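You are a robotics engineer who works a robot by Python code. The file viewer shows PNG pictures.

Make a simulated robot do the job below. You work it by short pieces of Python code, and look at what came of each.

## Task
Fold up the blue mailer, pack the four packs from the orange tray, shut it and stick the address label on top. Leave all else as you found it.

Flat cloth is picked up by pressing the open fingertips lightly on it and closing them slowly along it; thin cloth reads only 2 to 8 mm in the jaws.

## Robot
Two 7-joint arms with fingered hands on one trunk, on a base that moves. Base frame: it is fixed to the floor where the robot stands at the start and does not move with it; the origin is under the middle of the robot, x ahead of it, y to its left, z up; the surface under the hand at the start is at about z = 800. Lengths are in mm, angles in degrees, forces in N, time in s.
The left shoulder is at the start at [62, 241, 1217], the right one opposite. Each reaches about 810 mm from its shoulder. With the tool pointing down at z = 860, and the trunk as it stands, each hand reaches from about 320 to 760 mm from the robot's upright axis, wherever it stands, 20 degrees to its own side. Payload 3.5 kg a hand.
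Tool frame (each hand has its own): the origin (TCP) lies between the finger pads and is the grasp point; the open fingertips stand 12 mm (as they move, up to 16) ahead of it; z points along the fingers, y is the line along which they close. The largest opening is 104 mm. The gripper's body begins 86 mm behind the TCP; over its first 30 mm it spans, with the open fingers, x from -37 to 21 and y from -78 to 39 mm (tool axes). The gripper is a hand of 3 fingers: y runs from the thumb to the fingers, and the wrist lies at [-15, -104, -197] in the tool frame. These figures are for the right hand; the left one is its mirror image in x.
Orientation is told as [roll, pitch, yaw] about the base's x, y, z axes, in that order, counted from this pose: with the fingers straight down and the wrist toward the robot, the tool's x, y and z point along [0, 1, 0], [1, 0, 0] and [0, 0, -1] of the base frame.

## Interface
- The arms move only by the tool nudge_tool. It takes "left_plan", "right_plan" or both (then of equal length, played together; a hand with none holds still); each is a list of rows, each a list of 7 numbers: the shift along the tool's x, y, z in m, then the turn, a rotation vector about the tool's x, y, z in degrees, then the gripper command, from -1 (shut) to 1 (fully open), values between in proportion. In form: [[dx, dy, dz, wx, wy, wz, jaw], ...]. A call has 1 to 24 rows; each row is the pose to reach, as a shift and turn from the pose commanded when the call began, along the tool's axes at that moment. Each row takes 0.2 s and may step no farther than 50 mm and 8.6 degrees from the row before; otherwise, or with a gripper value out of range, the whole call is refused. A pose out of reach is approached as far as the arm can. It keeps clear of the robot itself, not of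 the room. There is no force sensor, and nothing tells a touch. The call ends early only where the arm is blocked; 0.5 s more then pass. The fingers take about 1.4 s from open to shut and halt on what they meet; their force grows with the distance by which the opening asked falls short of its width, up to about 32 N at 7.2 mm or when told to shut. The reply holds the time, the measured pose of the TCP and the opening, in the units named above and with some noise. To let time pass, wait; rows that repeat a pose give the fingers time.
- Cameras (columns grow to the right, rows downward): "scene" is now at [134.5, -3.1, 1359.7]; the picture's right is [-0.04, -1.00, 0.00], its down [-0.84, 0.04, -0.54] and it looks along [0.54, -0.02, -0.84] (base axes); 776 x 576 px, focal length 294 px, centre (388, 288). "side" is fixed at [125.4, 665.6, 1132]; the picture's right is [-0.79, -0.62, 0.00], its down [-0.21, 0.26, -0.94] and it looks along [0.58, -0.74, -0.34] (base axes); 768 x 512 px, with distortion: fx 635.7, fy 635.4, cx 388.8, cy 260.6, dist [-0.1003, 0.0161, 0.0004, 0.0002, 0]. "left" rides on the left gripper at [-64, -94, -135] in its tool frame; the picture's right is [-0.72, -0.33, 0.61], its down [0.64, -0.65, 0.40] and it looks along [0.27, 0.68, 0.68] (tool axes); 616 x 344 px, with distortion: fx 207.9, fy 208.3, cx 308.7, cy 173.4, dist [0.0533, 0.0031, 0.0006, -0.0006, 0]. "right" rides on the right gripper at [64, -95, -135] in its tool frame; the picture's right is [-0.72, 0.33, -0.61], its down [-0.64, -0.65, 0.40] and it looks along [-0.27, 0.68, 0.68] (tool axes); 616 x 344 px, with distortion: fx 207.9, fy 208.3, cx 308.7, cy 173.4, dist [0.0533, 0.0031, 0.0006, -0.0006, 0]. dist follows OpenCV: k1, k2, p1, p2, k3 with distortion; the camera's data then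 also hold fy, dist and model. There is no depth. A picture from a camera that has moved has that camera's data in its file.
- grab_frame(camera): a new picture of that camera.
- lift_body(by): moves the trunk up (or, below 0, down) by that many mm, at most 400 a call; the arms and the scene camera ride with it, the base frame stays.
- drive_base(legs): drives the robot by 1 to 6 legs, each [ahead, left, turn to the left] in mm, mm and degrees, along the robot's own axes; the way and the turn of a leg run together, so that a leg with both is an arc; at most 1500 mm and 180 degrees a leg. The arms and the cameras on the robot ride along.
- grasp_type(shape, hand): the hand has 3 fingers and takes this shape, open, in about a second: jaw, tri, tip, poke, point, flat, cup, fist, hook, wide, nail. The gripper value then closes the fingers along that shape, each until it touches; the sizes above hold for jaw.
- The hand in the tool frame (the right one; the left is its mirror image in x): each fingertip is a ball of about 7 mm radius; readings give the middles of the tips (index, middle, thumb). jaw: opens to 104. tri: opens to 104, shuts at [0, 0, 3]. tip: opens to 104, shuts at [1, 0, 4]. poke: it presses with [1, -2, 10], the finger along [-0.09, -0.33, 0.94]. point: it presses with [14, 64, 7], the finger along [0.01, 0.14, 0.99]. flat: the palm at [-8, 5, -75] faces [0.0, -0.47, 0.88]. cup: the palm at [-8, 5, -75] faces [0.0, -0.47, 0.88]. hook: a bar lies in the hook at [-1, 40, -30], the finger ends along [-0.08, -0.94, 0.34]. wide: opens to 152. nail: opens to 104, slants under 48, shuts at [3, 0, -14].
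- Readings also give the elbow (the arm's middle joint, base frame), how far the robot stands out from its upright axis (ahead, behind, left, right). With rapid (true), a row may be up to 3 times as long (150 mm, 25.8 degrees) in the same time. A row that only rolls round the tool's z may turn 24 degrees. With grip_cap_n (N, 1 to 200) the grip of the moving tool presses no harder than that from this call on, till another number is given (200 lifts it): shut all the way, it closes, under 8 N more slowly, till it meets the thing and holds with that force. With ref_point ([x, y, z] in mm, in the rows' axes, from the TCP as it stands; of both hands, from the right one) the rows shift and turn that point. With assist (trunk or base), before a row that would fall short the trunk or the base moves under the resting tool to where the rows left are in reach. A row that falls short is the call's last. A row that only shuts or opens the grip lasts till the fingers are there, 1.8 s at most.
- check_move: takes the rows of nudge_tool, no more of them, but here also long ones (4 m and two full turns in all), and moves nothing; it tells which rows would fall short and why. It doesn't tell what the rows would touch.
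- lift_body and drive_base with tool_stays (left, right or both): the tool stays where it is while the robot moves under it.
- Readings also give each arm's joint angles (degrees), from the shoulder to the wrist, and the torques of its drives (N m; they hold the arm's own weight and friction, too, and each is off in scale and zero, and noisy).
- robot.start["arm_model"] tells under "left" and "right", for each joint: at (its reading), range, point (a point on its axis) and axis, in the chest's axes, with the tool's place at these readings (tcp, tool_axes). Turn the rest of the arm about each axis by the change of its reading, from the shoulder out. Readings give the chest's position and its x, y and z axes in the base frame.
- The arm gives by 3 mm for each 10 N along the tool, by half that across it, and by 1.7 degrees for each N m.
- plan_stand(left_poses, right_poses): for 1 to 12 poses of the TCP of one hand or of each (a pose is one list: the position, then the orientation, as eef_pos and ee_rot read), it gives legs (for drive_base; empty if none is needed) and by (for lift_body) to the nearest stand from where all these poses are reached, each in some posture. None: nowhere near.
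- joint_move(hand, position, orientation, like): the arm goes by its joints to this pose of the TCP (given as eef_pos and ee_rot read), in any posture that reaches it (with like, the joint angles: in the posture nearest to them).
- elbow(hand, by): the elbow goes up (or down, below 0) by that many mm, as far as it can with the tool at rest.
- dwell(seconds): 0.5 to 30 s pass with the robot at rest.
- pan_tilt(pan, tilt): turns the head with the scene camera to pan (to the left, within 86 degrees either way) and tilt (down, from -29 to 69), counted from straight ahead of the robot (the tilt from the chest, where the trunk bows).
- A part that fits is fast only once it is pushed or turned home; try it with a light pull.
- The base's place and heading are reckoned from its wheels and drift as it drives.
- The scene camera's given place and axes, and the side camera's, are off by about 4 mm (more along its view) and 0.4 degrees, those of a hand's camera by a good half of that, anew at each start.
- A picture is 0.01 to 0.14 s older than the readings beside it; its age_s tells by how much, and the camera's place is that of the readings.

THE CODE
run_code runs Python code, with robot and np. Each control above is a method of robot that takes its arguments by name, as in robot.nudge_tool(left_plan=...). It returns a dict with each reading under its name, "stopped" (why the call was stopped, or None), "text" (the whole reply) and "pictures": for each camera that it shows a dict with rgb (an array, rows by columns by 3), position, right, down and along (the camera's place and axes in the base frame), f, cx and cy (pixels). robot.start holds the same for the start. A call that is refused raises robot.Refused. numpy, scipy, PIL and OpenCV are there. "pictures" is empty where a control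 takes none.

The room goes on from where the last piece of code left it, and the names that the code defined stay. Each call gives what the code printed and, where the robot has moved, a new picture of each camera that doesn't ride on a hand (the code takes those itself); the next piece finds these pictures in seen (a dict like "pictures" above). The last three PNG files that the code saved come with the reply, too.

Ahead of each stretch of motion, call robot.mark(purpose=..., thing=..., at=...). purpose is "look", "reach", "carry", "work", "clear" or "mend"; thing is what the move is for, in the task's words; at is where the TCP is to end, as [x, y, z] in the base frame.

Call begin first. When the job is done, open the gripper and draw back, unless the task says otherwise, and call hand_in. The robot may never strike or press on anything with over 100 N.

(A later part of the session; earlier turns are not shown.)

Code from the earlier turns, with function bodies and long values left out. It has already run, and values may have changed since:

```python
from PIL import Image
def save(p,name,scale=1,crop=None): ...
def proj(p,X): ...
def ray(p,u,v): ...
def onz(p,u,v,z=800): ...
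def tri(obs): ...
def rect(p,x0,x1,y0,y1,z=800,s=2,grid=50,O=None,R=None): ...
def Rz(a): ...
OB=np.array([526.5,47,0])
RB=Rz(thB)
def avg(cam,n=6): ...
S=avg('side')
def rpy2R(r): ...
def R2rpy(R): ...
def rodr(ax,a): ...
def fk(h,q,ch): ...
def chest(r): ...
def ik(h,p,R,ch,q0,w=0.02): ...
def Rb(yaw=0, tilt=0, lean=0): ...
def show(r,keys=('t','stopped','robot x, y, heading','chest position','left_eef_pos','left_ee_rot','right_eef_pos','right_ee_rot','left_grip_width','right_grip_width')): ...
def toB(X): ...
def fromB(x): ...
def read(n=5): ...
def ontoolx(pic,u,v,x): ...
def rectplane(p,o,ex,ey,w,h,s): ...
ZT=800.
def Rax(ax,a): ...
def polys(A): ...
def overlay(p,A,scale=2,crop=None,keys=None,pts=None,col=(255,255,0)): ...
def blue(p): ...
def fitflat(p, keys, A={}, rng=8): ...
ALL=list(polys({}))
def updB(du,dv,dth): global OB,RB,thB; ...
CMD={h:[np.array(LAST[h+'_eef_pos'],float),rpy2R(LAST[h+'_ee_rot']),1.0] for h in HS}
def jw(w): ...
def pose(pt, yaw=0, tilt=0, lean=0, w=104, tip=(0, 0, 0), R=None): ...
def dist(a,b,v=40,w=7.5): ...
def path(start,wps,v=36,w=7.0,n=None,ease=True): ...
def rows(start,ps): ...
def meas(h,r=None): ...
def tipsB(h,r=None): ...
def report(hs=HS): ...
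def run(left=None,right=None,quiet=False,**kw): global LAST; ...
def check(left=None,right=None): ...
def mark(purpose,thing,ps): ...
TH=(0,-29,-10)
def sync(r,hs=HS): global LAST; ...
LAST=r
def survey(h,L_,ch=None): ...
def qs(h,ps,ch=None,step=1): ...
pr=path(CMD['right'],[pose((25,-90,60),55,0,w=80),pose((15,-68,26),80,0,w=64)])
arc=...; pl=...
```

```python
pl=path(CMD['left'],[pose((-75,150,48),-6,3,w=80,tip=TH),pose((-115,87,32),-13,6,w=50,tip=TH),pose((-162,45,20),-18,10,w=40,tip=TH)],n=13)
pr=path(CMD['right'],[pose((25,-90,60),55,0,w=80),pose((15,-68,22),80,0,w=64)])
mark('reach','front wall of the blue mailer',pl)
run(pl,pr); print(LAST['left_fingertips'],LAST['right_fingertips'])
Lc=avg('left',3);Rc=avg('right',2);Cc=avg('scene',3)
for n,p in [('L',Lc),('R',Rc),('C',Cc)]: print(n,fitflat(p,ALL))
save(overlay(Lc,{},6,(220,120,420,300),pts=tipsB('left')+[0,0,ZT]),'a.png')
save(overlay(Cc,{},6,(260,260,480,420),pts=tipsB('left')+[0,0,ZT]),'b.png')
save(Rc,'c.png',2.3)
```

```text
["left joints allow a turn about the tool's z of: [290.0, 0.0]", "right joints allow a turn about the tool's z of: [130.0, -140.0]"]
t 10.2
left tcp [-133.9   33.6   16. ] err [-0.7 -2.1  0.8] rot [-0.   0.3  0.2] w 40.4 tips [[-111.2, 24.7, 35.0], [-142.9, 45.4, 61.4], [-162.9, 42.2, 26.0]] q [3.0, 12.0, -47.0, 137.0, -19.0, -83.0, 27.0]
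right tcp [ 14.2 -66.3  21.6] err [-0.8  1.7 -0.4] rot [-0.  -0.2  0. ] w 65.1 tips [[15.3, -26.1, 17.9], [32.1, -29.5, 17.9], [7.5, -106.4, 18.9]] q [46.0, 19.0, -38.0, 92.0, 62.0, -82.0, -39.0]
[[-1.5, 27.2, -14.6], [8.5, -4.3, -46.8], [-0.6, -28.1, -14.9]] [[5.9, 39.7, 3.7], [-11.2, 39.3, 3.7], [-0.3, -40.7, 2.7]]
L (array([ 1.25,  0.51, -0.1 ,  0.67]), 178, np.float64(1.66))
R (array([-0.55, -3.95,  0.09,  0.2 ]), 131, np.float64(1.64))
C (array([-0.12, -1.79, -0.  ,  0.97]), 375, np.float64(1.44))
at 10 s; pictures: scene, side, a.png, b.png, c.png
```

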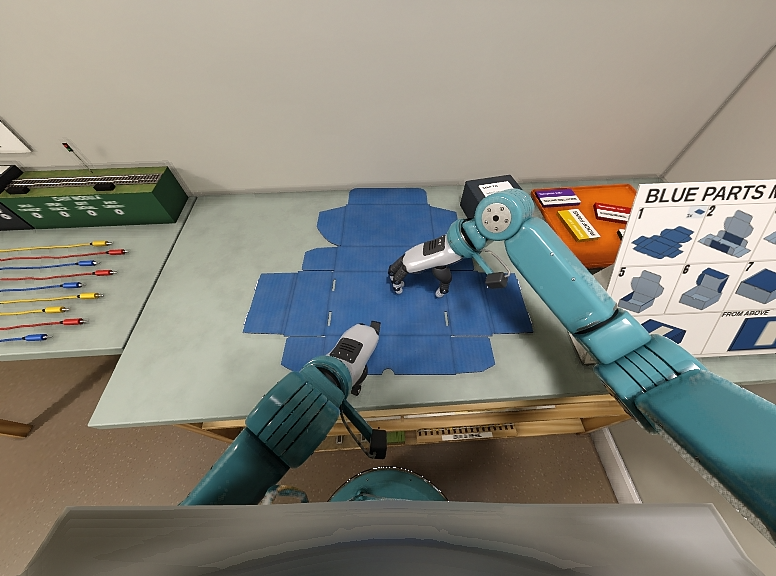

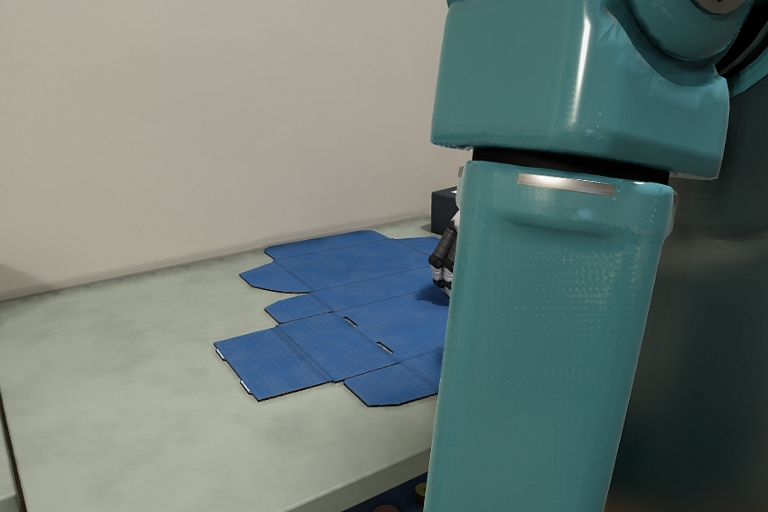

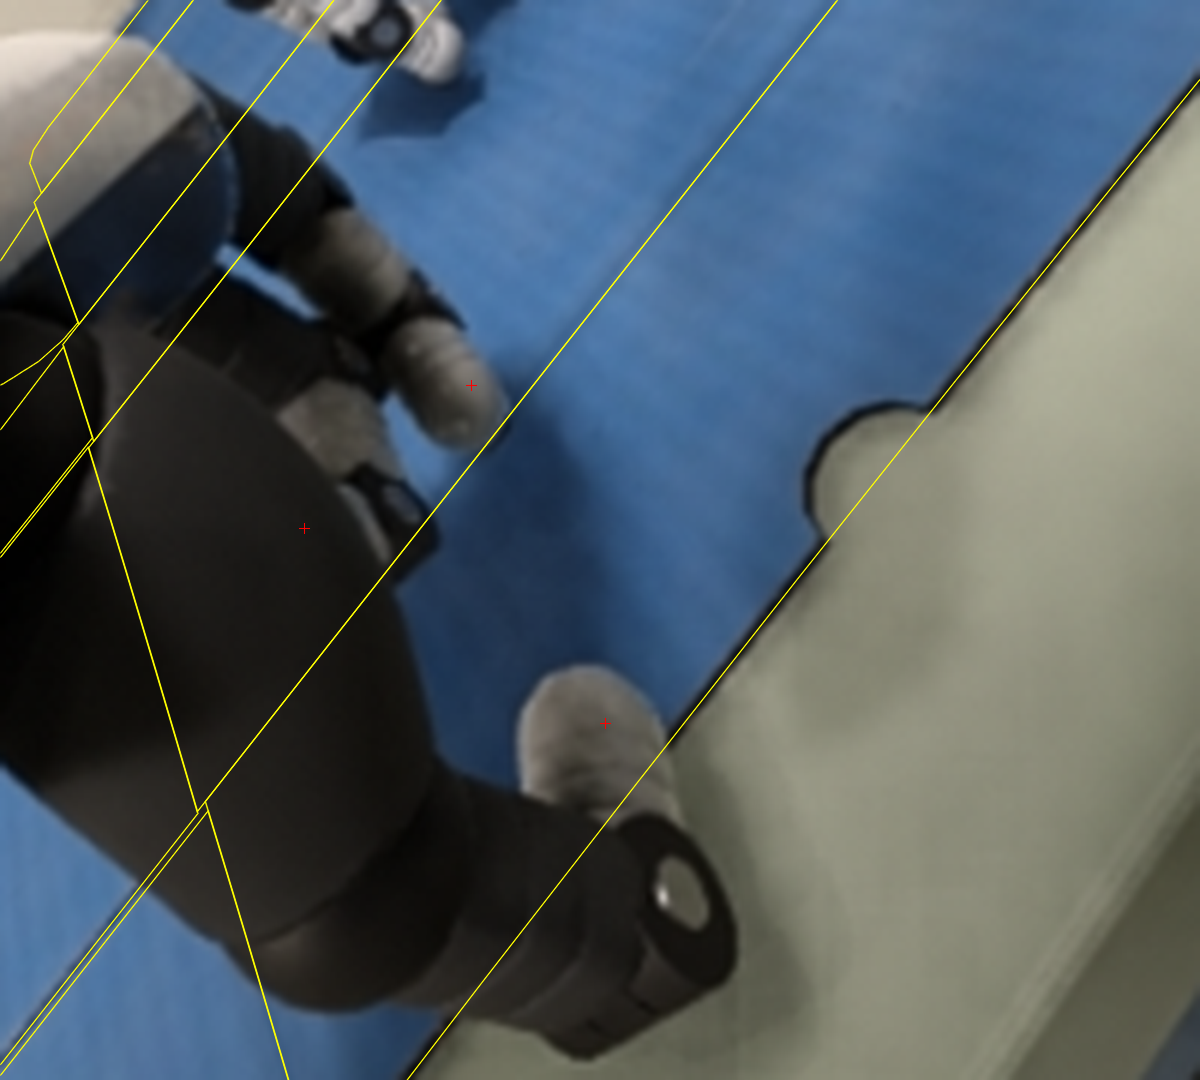

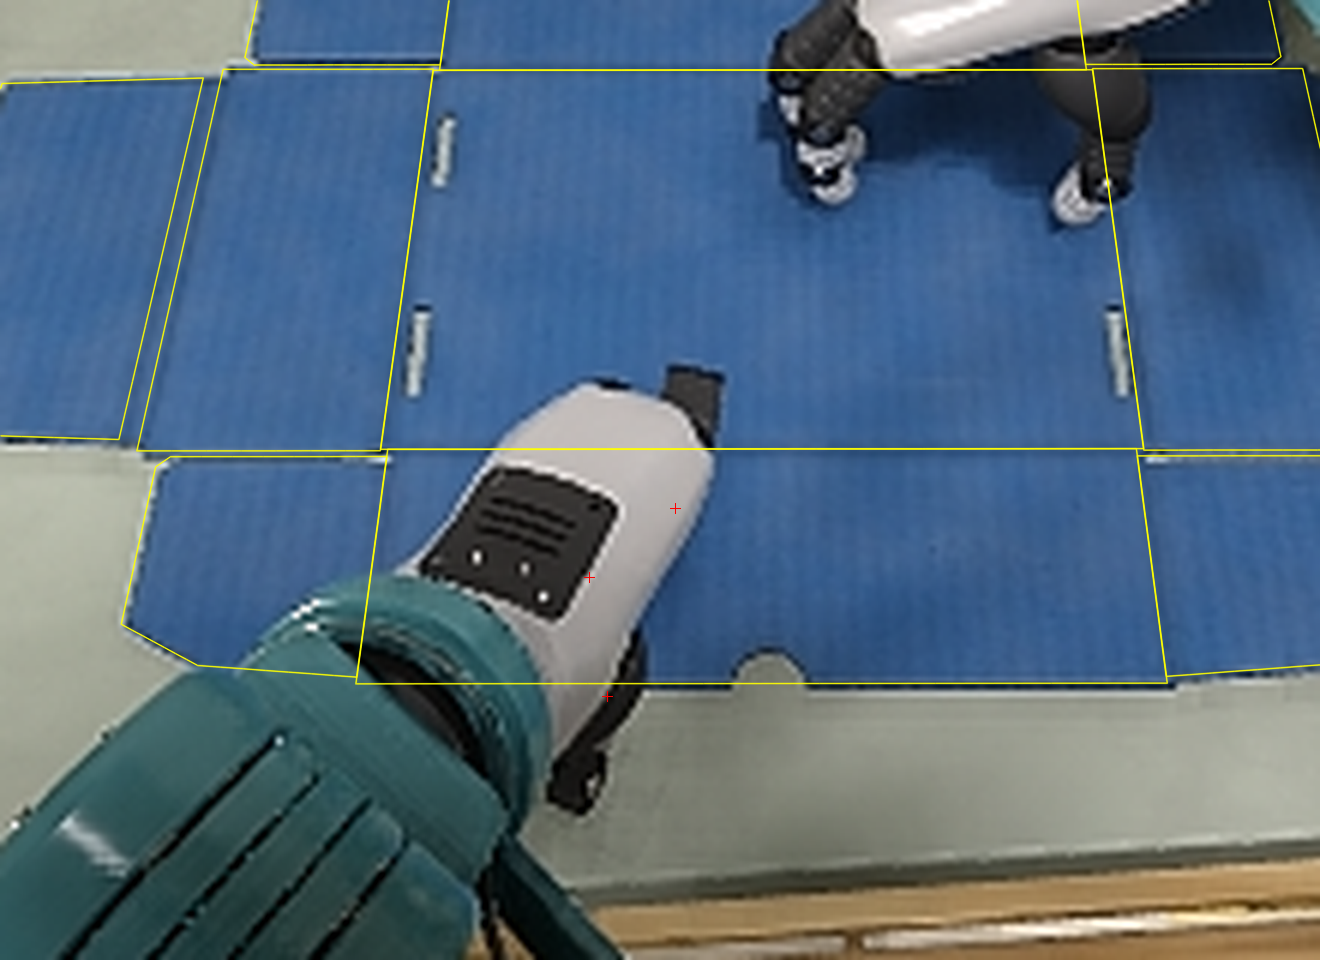

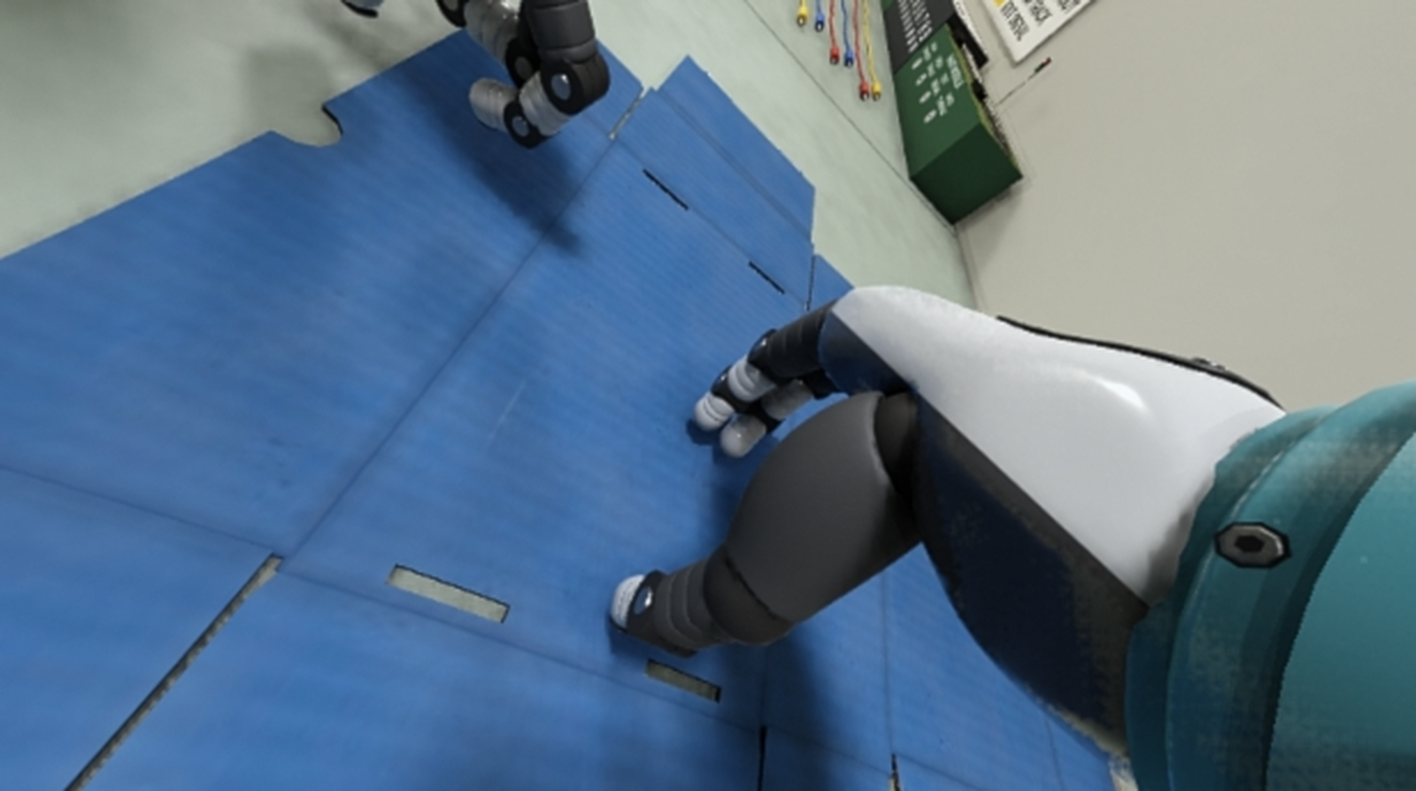

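```python
def intool(h,pic,u,v,x=0):
    p,R=meas(h);o,d=ray(pic,u,v);o=R.T@(o-p);d=R.T@d;return o+d*(x-o[0])/d[0]
print('tip',intool('left',Lc,220+590/6-.5,120+730/6-.5,-0.6).round(1),'ip disc',intool('left',Lc,220+682/6-.5,120+892/6-.5,-10).round(1))
sync(LAST)
THL=(-0.6,-28.1,-14.9)
pl=path(CMD['left'],[pose((-162,45,12),-18,10,w=40,tip=THL),pose((-162,45,6),-18,10,w=40,tip=THL)],n=4)
pr=path(CMD['right'],[pose((15,-66,7.5),80,0,w=64)],n=4)
mark('reach','front wall of the blue mailer',pl)
run(pl,pr); print(LAST['left_fingertips'],LAST['right_fingertips'])
Lc=avg('left',3);Rc=avg('right',3)
save(overlay(Lc,{},8,(260,170,400,300),pts=tipsB('left')+[0,0,ZT]),'a.png')
save(overlay(Rc,{},8,(110,0,290,90),pts=tipsB('left')+[0,0,ZT]),'b.png')
```

```text
tip [ -0.6 -29.8 -19. ] ip disc [-10.  -54.6 -32.1]
["left joints allow a turn about the tool's z of: [290.0, 0.0]", "right joints allow a turn about the tool's z of: [130.0, -130.0]"]
t 11.5
left tcp [-131.7   36.7   -2.5] err [1.3 0.5 1.3] rot [ 0.  -0.2  0.1] w 41.1 tips [[-109.1, 27.9, 16.7], [-141.0, 48.6, 42.8], [-160.7, 45.4, 7.2]] q [3.0, 15.0, -48.0, 134.0, -19.0, -78.0, 30.0]
right tcp [ 16.4 -64.8  13.2] err [1.4 1.2 5.7] rot [0.3 0.2 0. ] w 63.0 tips [[16.1, -26.7, 9.6], [34.3, -29.0, 10.4], [8.5, -105.1, 10.0]] q [46.0, 19.0, -38.0, 90.0, 62.0, -80.0, -40.0]
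[[-1.5, 27.2, -14.6], [8.5, -4.3, -46.8], [-0.6, -28.1, -14.9]] [[6.8, 37.5, 3.8], [-11.5, 38.4, 2.9], [0.8, -41.0, 3.0]]
at 12 s; pictures: scene, side, a.png, b.png
```

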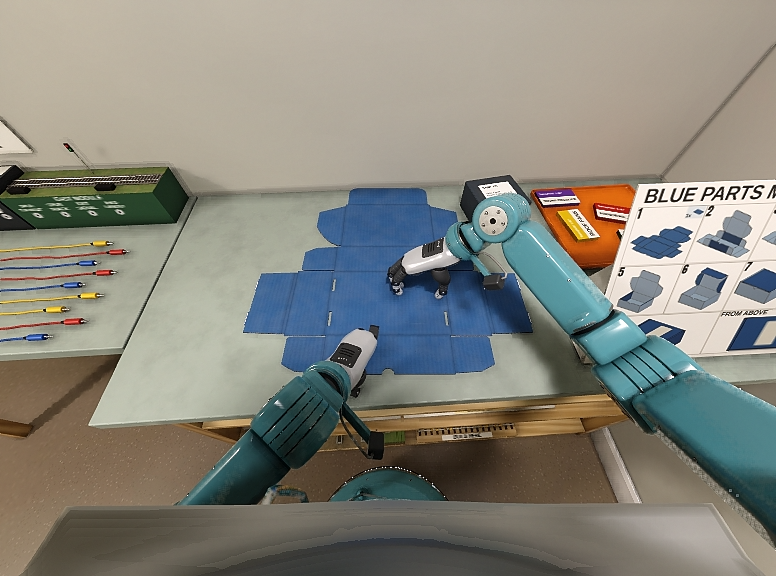

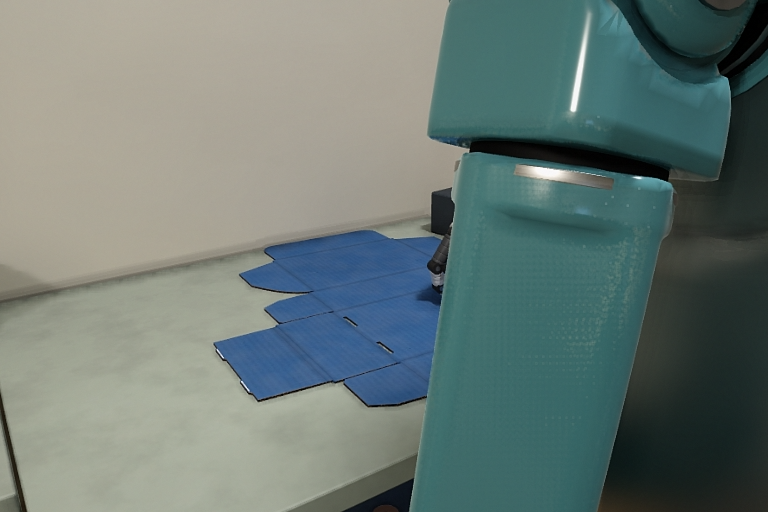

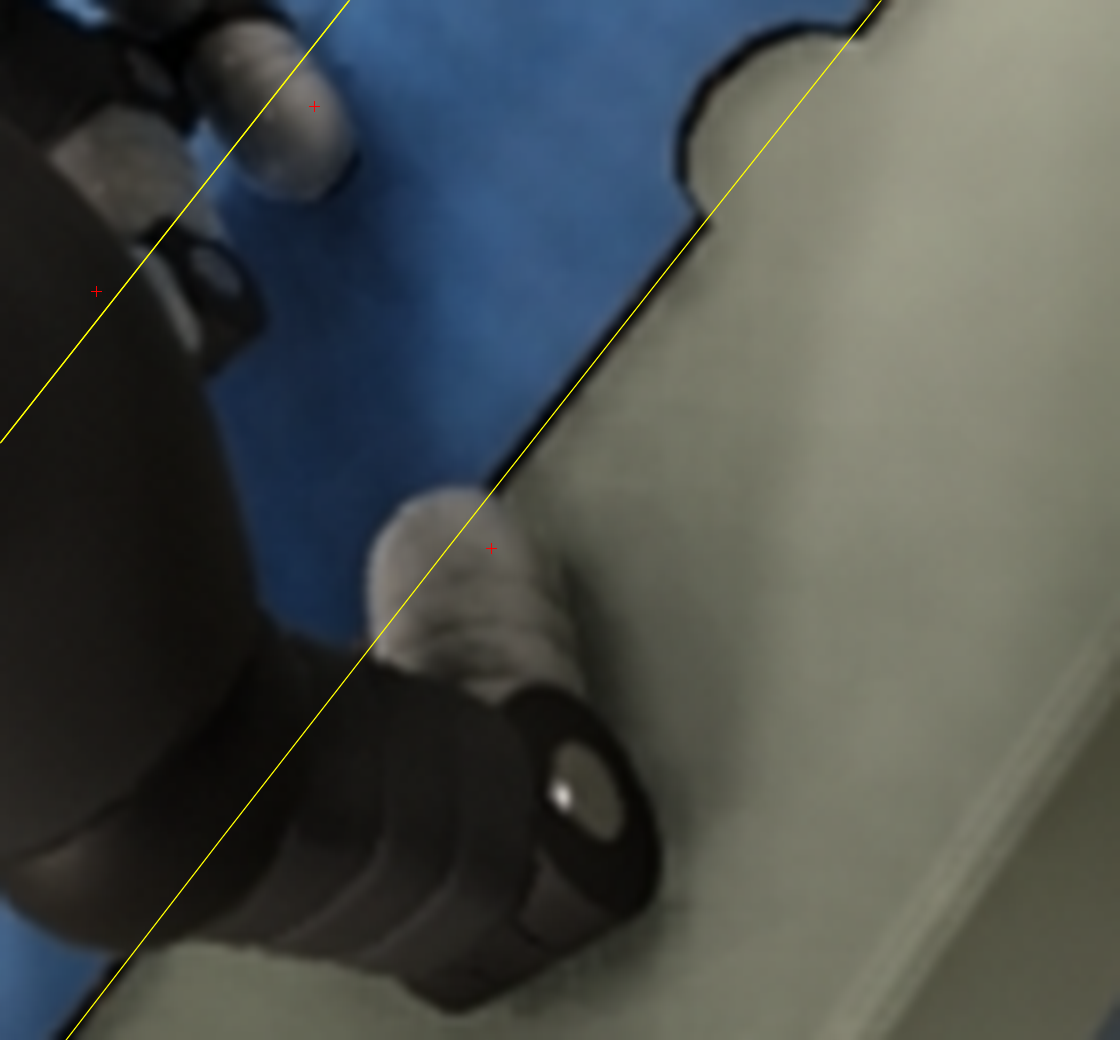

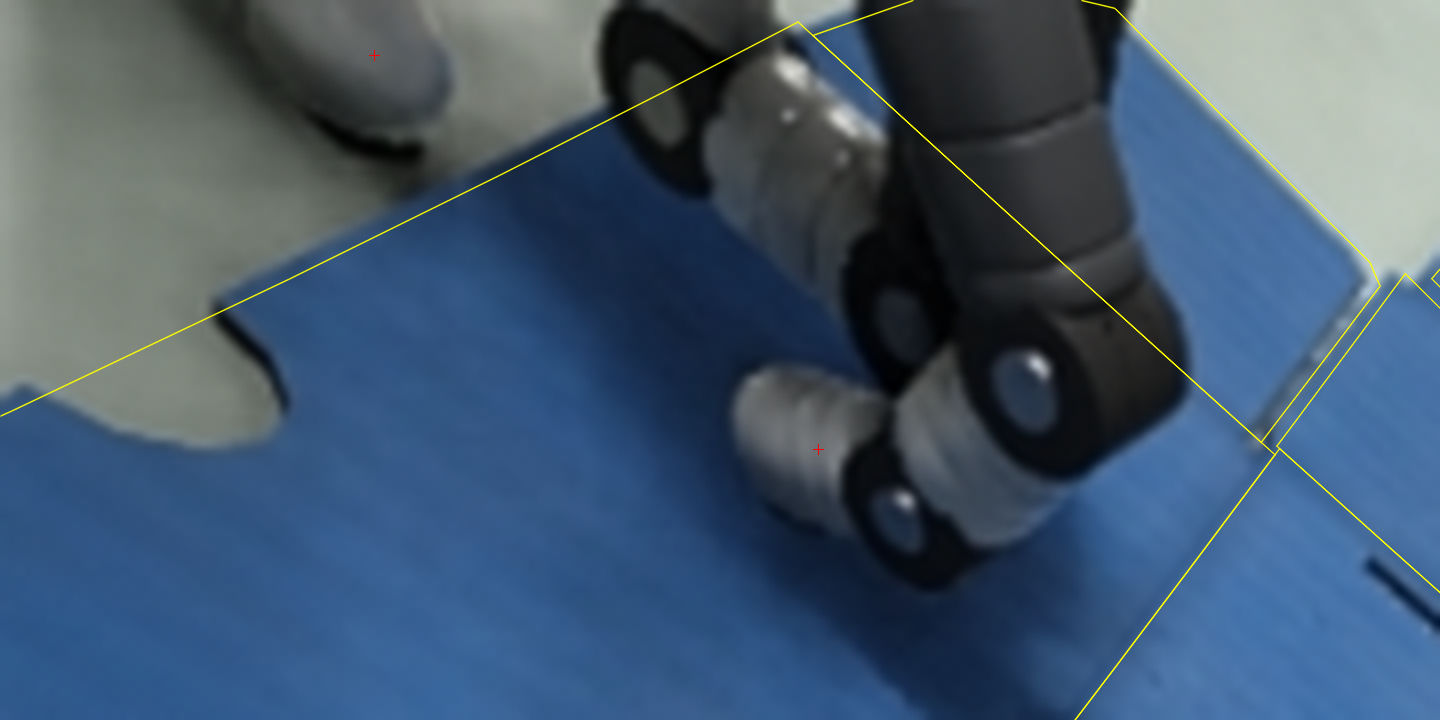

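```python
t=tipsB('left')[2]
pts=[[t[0],t[1],ZT+t[2]],[t[0],t[1],ZT+.5],[t[0]+7,t[1]-2,ZT+.5],[t[0]+7,t[1]-2,ZT+3]]
save(overlay(Rc,{},20,(130,0,190,45),pts=pts,keys=['f']),'a.png')
print(toB(Rc['position']))
for k in ['left_joint torques','right_joint torques']: print(LAST[k])
```

```text
[ -63.64067607 -146.75415273  949.5       ]
[1.51, -1.68, 0.61, 5.18, -0.25, 0.22, -0.04]
[6.86, 2.62, 0.58, 1.03, -0.78, -0.17, -0.05]
at 12 s; pictures: a.png
```

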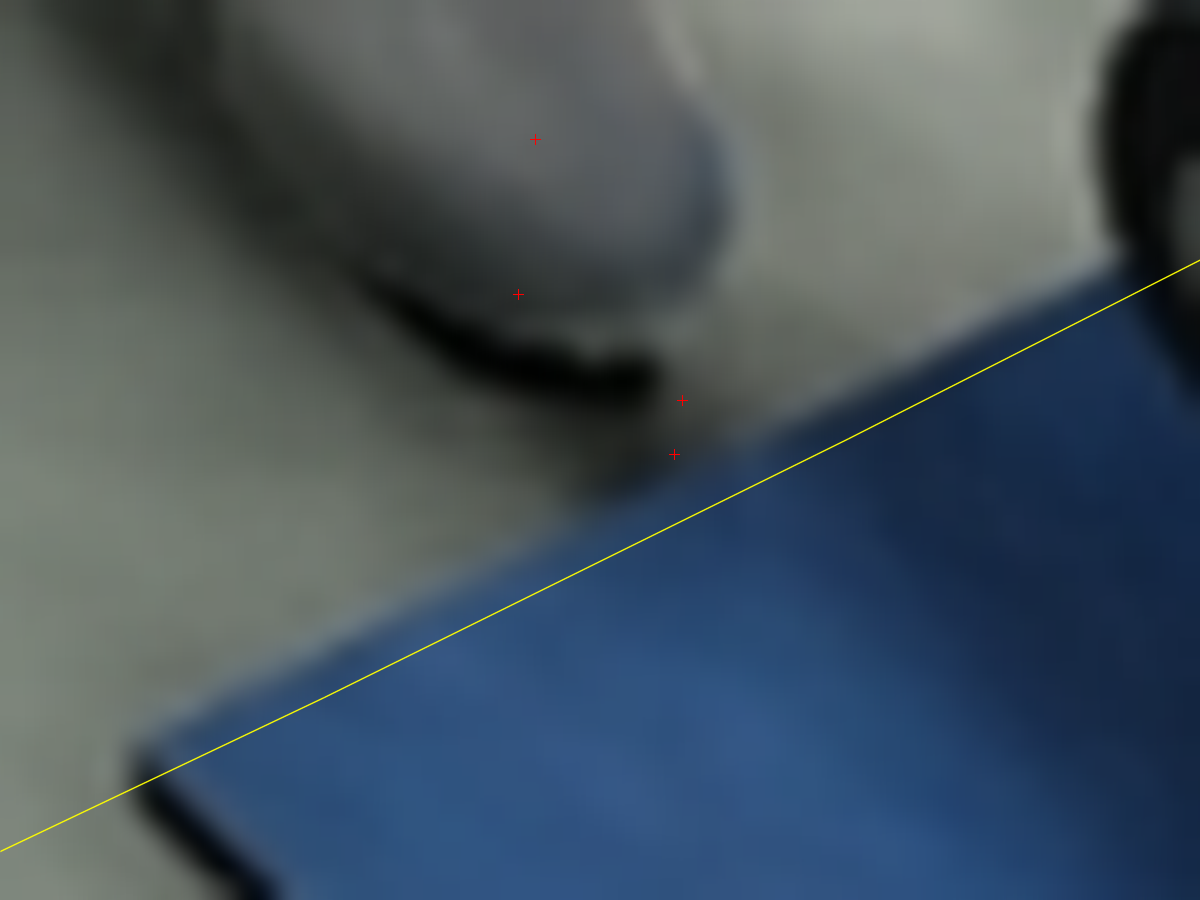

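```python
pl=[pose((-162.5,45,2.8),-18,10,w=40,tip=THL)]
run(pl); print(LAST['left_fingertips'],LAST['left_joint torques'])
Rc=avg('right',3)
save(overlay(Rc,{},20,(130,0,190,45),pts=pts,keys=['f']),'a.png')
```

```text
["left joints allow a turn about the tool's z of: [290.0, 0.0]"]
t 12.3
left tcp [-131.6   37.4   -2.7] err [1.9 1.2 4.3] rot [ 0.1 -0.1  0.1] w 41.1 tips [[-109.0, 28.5, 16.4], [-140.9, 49.2, 42.6], [-159.9, 45.5, 7.7]] q [2.0, 15.0, -48.0, 134.0, -19.0, -78.0, 30.0]
right tcp [ 16.  -65.   13.5] err [1. 1. 6.] rot [0.  0.1 0. ] w 65.8 tips [[17.8, -24.7, 9.8], [34.0, -29.1, 10.6], [8.5, -105.2, 10.5]] q [46.0, 19.0, -38.0, 90.0, 62.0, -80.0, -40.0]
[[-1.5, 27.2, -14.6], [8.5, -4.3, -46.8], [-0.9, -27.1, -15.4]] [0.66, -0.93, 0.28, 2.27, 0.4, -0.16, 0.0]
at 12 s; pictures: scene, side, a.png
```

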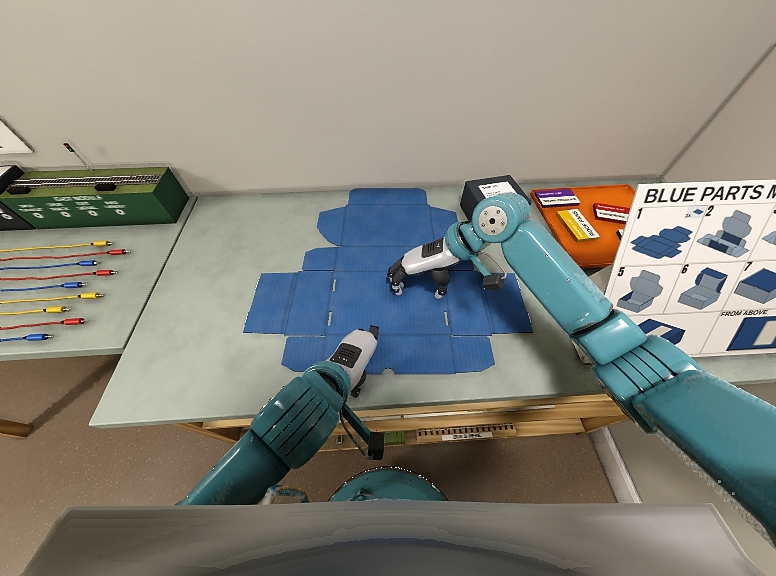

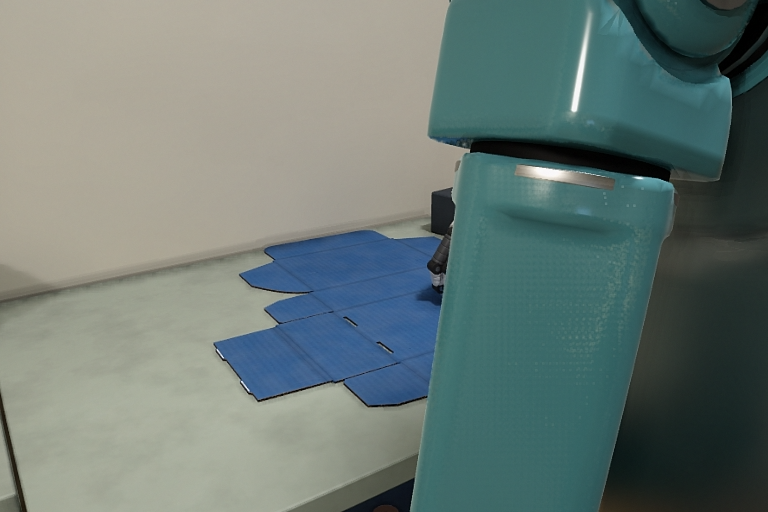

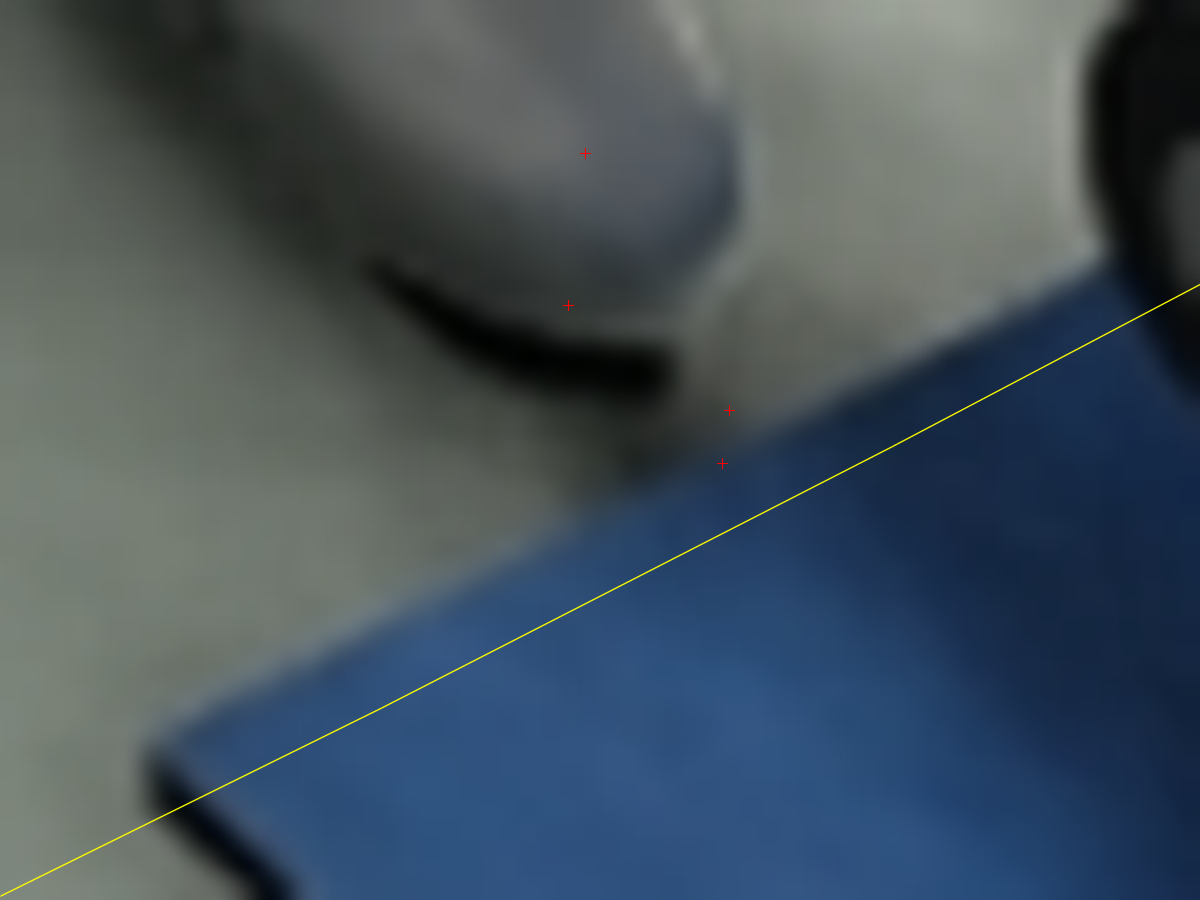

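```python
OFFL=np.array([1.4,0.7,0.4])
def nailpt(th,rad,r=75.):   # ball centre (outward, up) from the hinge with the edge in the nail
    t=np.radians(th);return (rad*np.cos(t)+4.9, 2.2+rad*np.sin(t)+5)
def fpose(out,up,tilt=4): return pose(np.array([-75.3-out,45,up])-OFFL,-18,tilt,w=40,tip=THL)
pl=[fpose(85,5.8,6),fpose(81.5,5.8),fpose(79,5.8),fpose(77.4,5.8),fpose(77.2,7.5)]+[fpose(*nailpt(t,72.3)) for t in (3,7,12,18,24,30)]
mark('work','front wall of the blue mailer',pl)
run(pl); print(LAST['left_fingertips'])
Rc=avg('right',2);Lc=avg('left',2)
save(overlay(Rc,{'f':30},3,(0,0,400,300),keys=['f','floor','fl']),'a.png')
save(overlay(Lc,{'f':30},4,(220,80,520,320),keys=['f','floor']),'b.png')
```

```text
["left joints allow a turn about the tool's z of: [260.0, -20.0]"]
t 14.9
left tcp [-113.6   37.6   30.4] err [2.8 1.7 0.4] rot [-0.1 -0.1  0.1] w 41.1 tips [[-89.2, 28.1, 46.9], [-118.2, 48.1, 76.8], [-141.5, 45.6, 43.3]] q [15.0, 12.0, -47.0, 135.0, -9.0, -94.0, 30.0]
right tcp [ 18.4 -65.5  15.6] err [3.4 0.5 8.1] rot [ 0.2  0.1 -0.3] w 61.3 tips [[19.3, -27.3, 12.4], [36.6, -29.7, 12.8], [11.0, -105.0, 11.4]] q [46.0, 19.0, -38.0, 90.0, 61.0, -80.0, -40.0]
[[-1.5, 27.2, -14.6], [8.5, -4.3, -46.8], [-1.0, -28.1, -14.9]]
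at 15 s; pictures: scene, side, a.png, b.png
```

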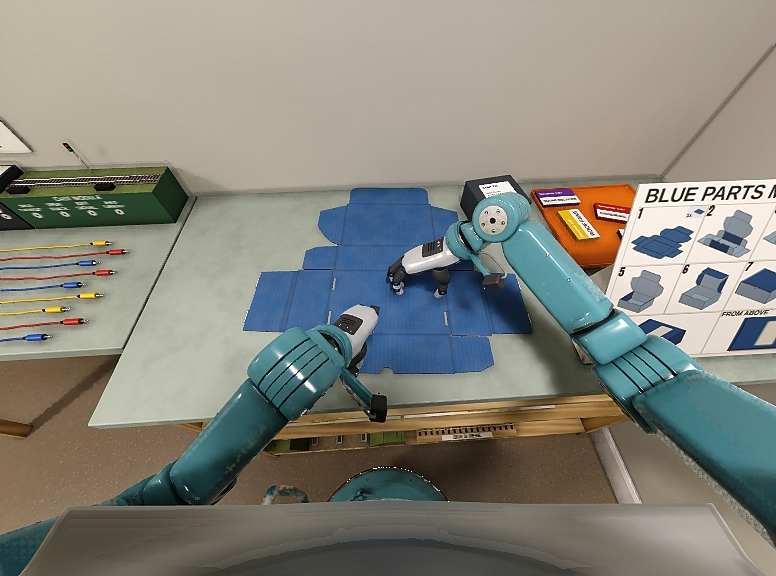

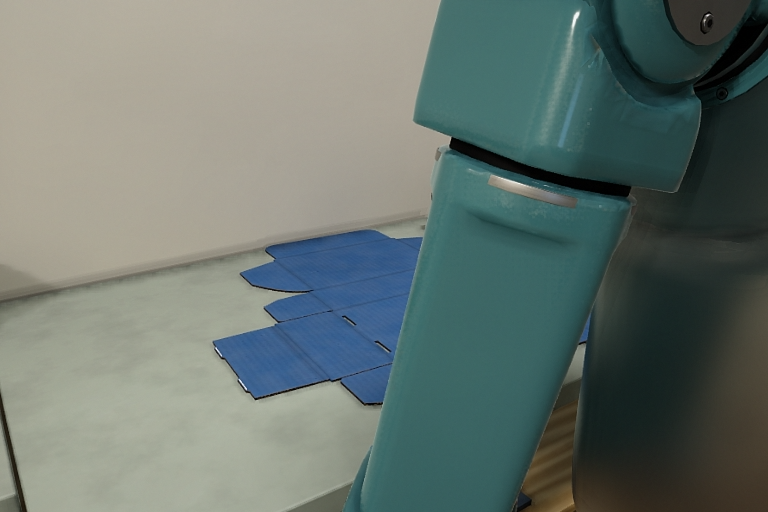

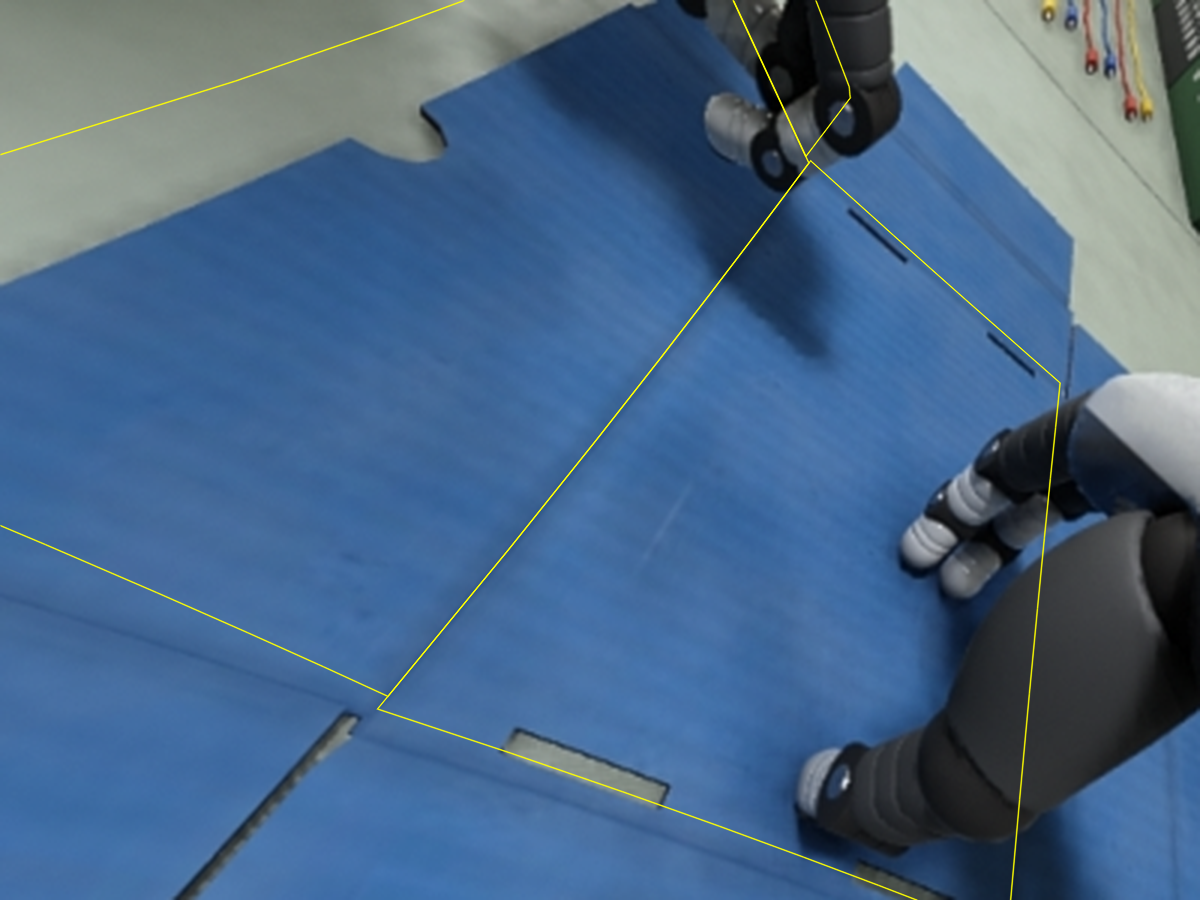

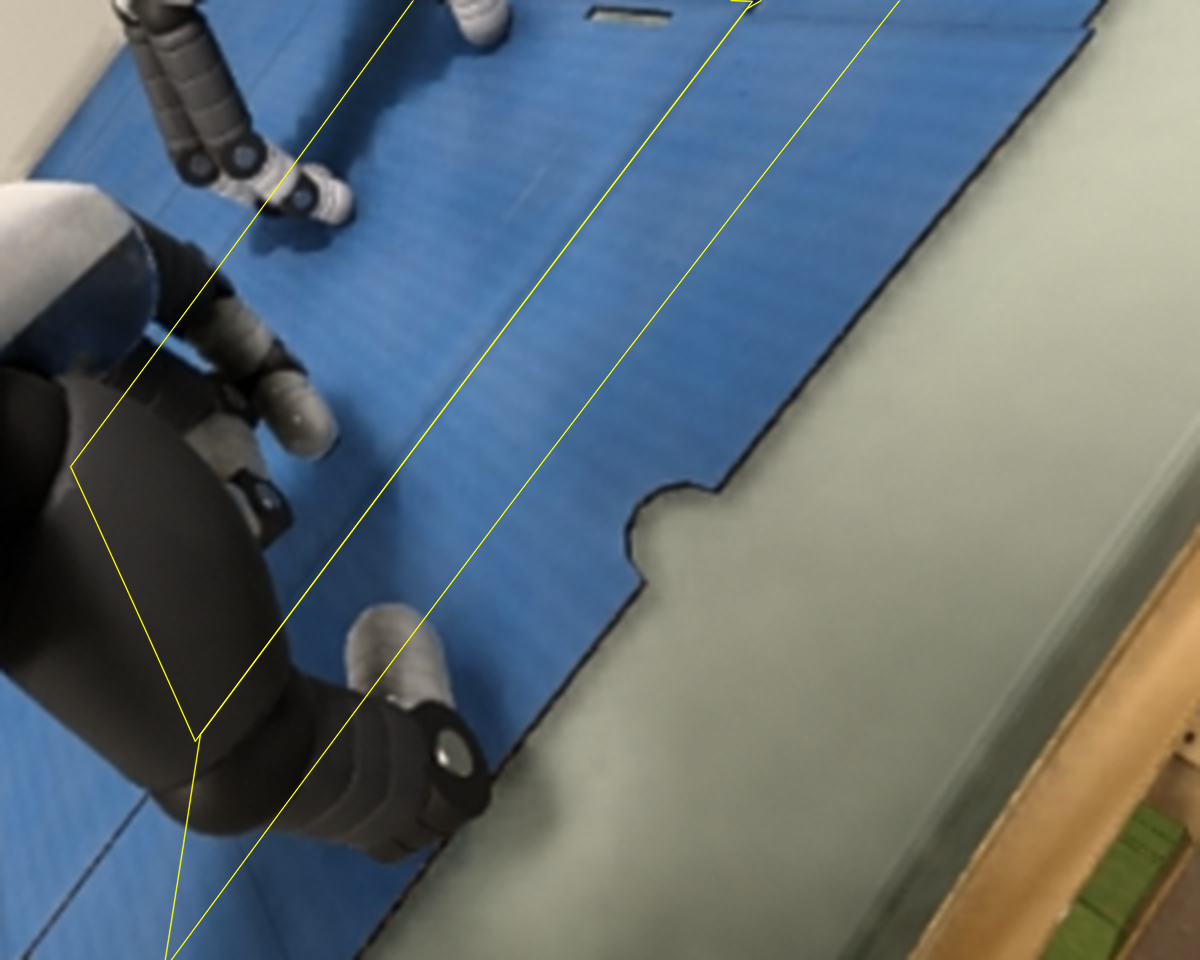

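```python
print(LAST['text'])
Cc=avg('scene',3);Sc=avg('side',3)
for n,p in [('L',Lc),('R',Rc),('C',Cc),('S',Sc)]: print(n,fitflat(p,ALL))
a_=Image.fromarray(S['rgb']).crop((200,220,430,420)).resize((920,800),Image.LANCZOS);b_=Image.fromarray(Sc['rgb']).crop((200,220,430,420)).resize((920,800),Image.LANCZOS)
save(np.hstack([np.array(a_),np.array(b_)]),'a.png')
save(rect(Cc,-220,400,-320,320,z=802,s=2.0,O=OB,R=RB),'b.png')
```

```text
t: 14.9
left_eef_pos: [434.7, 119.6, 830.4]
left_ee_rot: [-0.1, -4.1, -38.1]
left_grip_width: 41.1
left_shape: nail
left_fingertips: [[-1.5, 27.2, -14.6], [8.5, -4.3, -46.8], [-1.0, -28.1, -14.9]]
left_joint angles: [14.9, 12.2, -47.1, 135.3, -8.7, -94.5, 29.7]
left_joint torques: [3.71, -2.26, 1.92, 6.21, -0.19, 0.62, 0.03]
left_elbow: [294.2, 428.5, 867.0]
right_eef_pos: [522.9, -22.7, 815.6]
right_ee_rot: [0.1, -0.2, 59.5]
right_grip_width: 61.3
right_shape: jaw
right_fingertips: [[5.9, 37.7, 3.3], [-11.5, 38.4, 2.9], [0.2, -40.2, 4.1]]
right_joint angles: [46.3, 18.9, -37.8, 90.5, 61.4, -80.5, -39.8]
right_joint torques: [6.02, 2.13, 0.63, 0.82, -0.26, -0.21, 0.02]
right_elbow: [220.3, -190.1, 940.8]
left joints allow a turn about the tool's z of: [260.0, -20.0]
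trunk travel left (down, up): [-259.0, 495.0]
robot x, y, heading: [81.5, 208.9, -20.1]
stands out: [552.0, 240.0, 359.0, 395.0]
chest position: [131.4, 187.8, 1164.0]
chest axes: [[0.9259, -0.3413, -0.1621], [0.3458, 0.9383, 0.0], [0.1521, -0.0561, 0.9868]]
head pan, tilt: [0.0, 55.0]
L (array([ 3.03,  2.16, -0.71,  0.76]), 139, np.float64(1.55))
R (array([-0.03, -2.81, -0.68, -0.18]), 106, np.float64(1.42))
C (array([ 1.5 , -1.33, -0.55,  0.75]), 353, np.float64(1.36))
S (array([-2.72,  0.92, -0.17,  0.04]), 224, np.float64(0.72))
at 15 s; pictures: a.png, b.png
```

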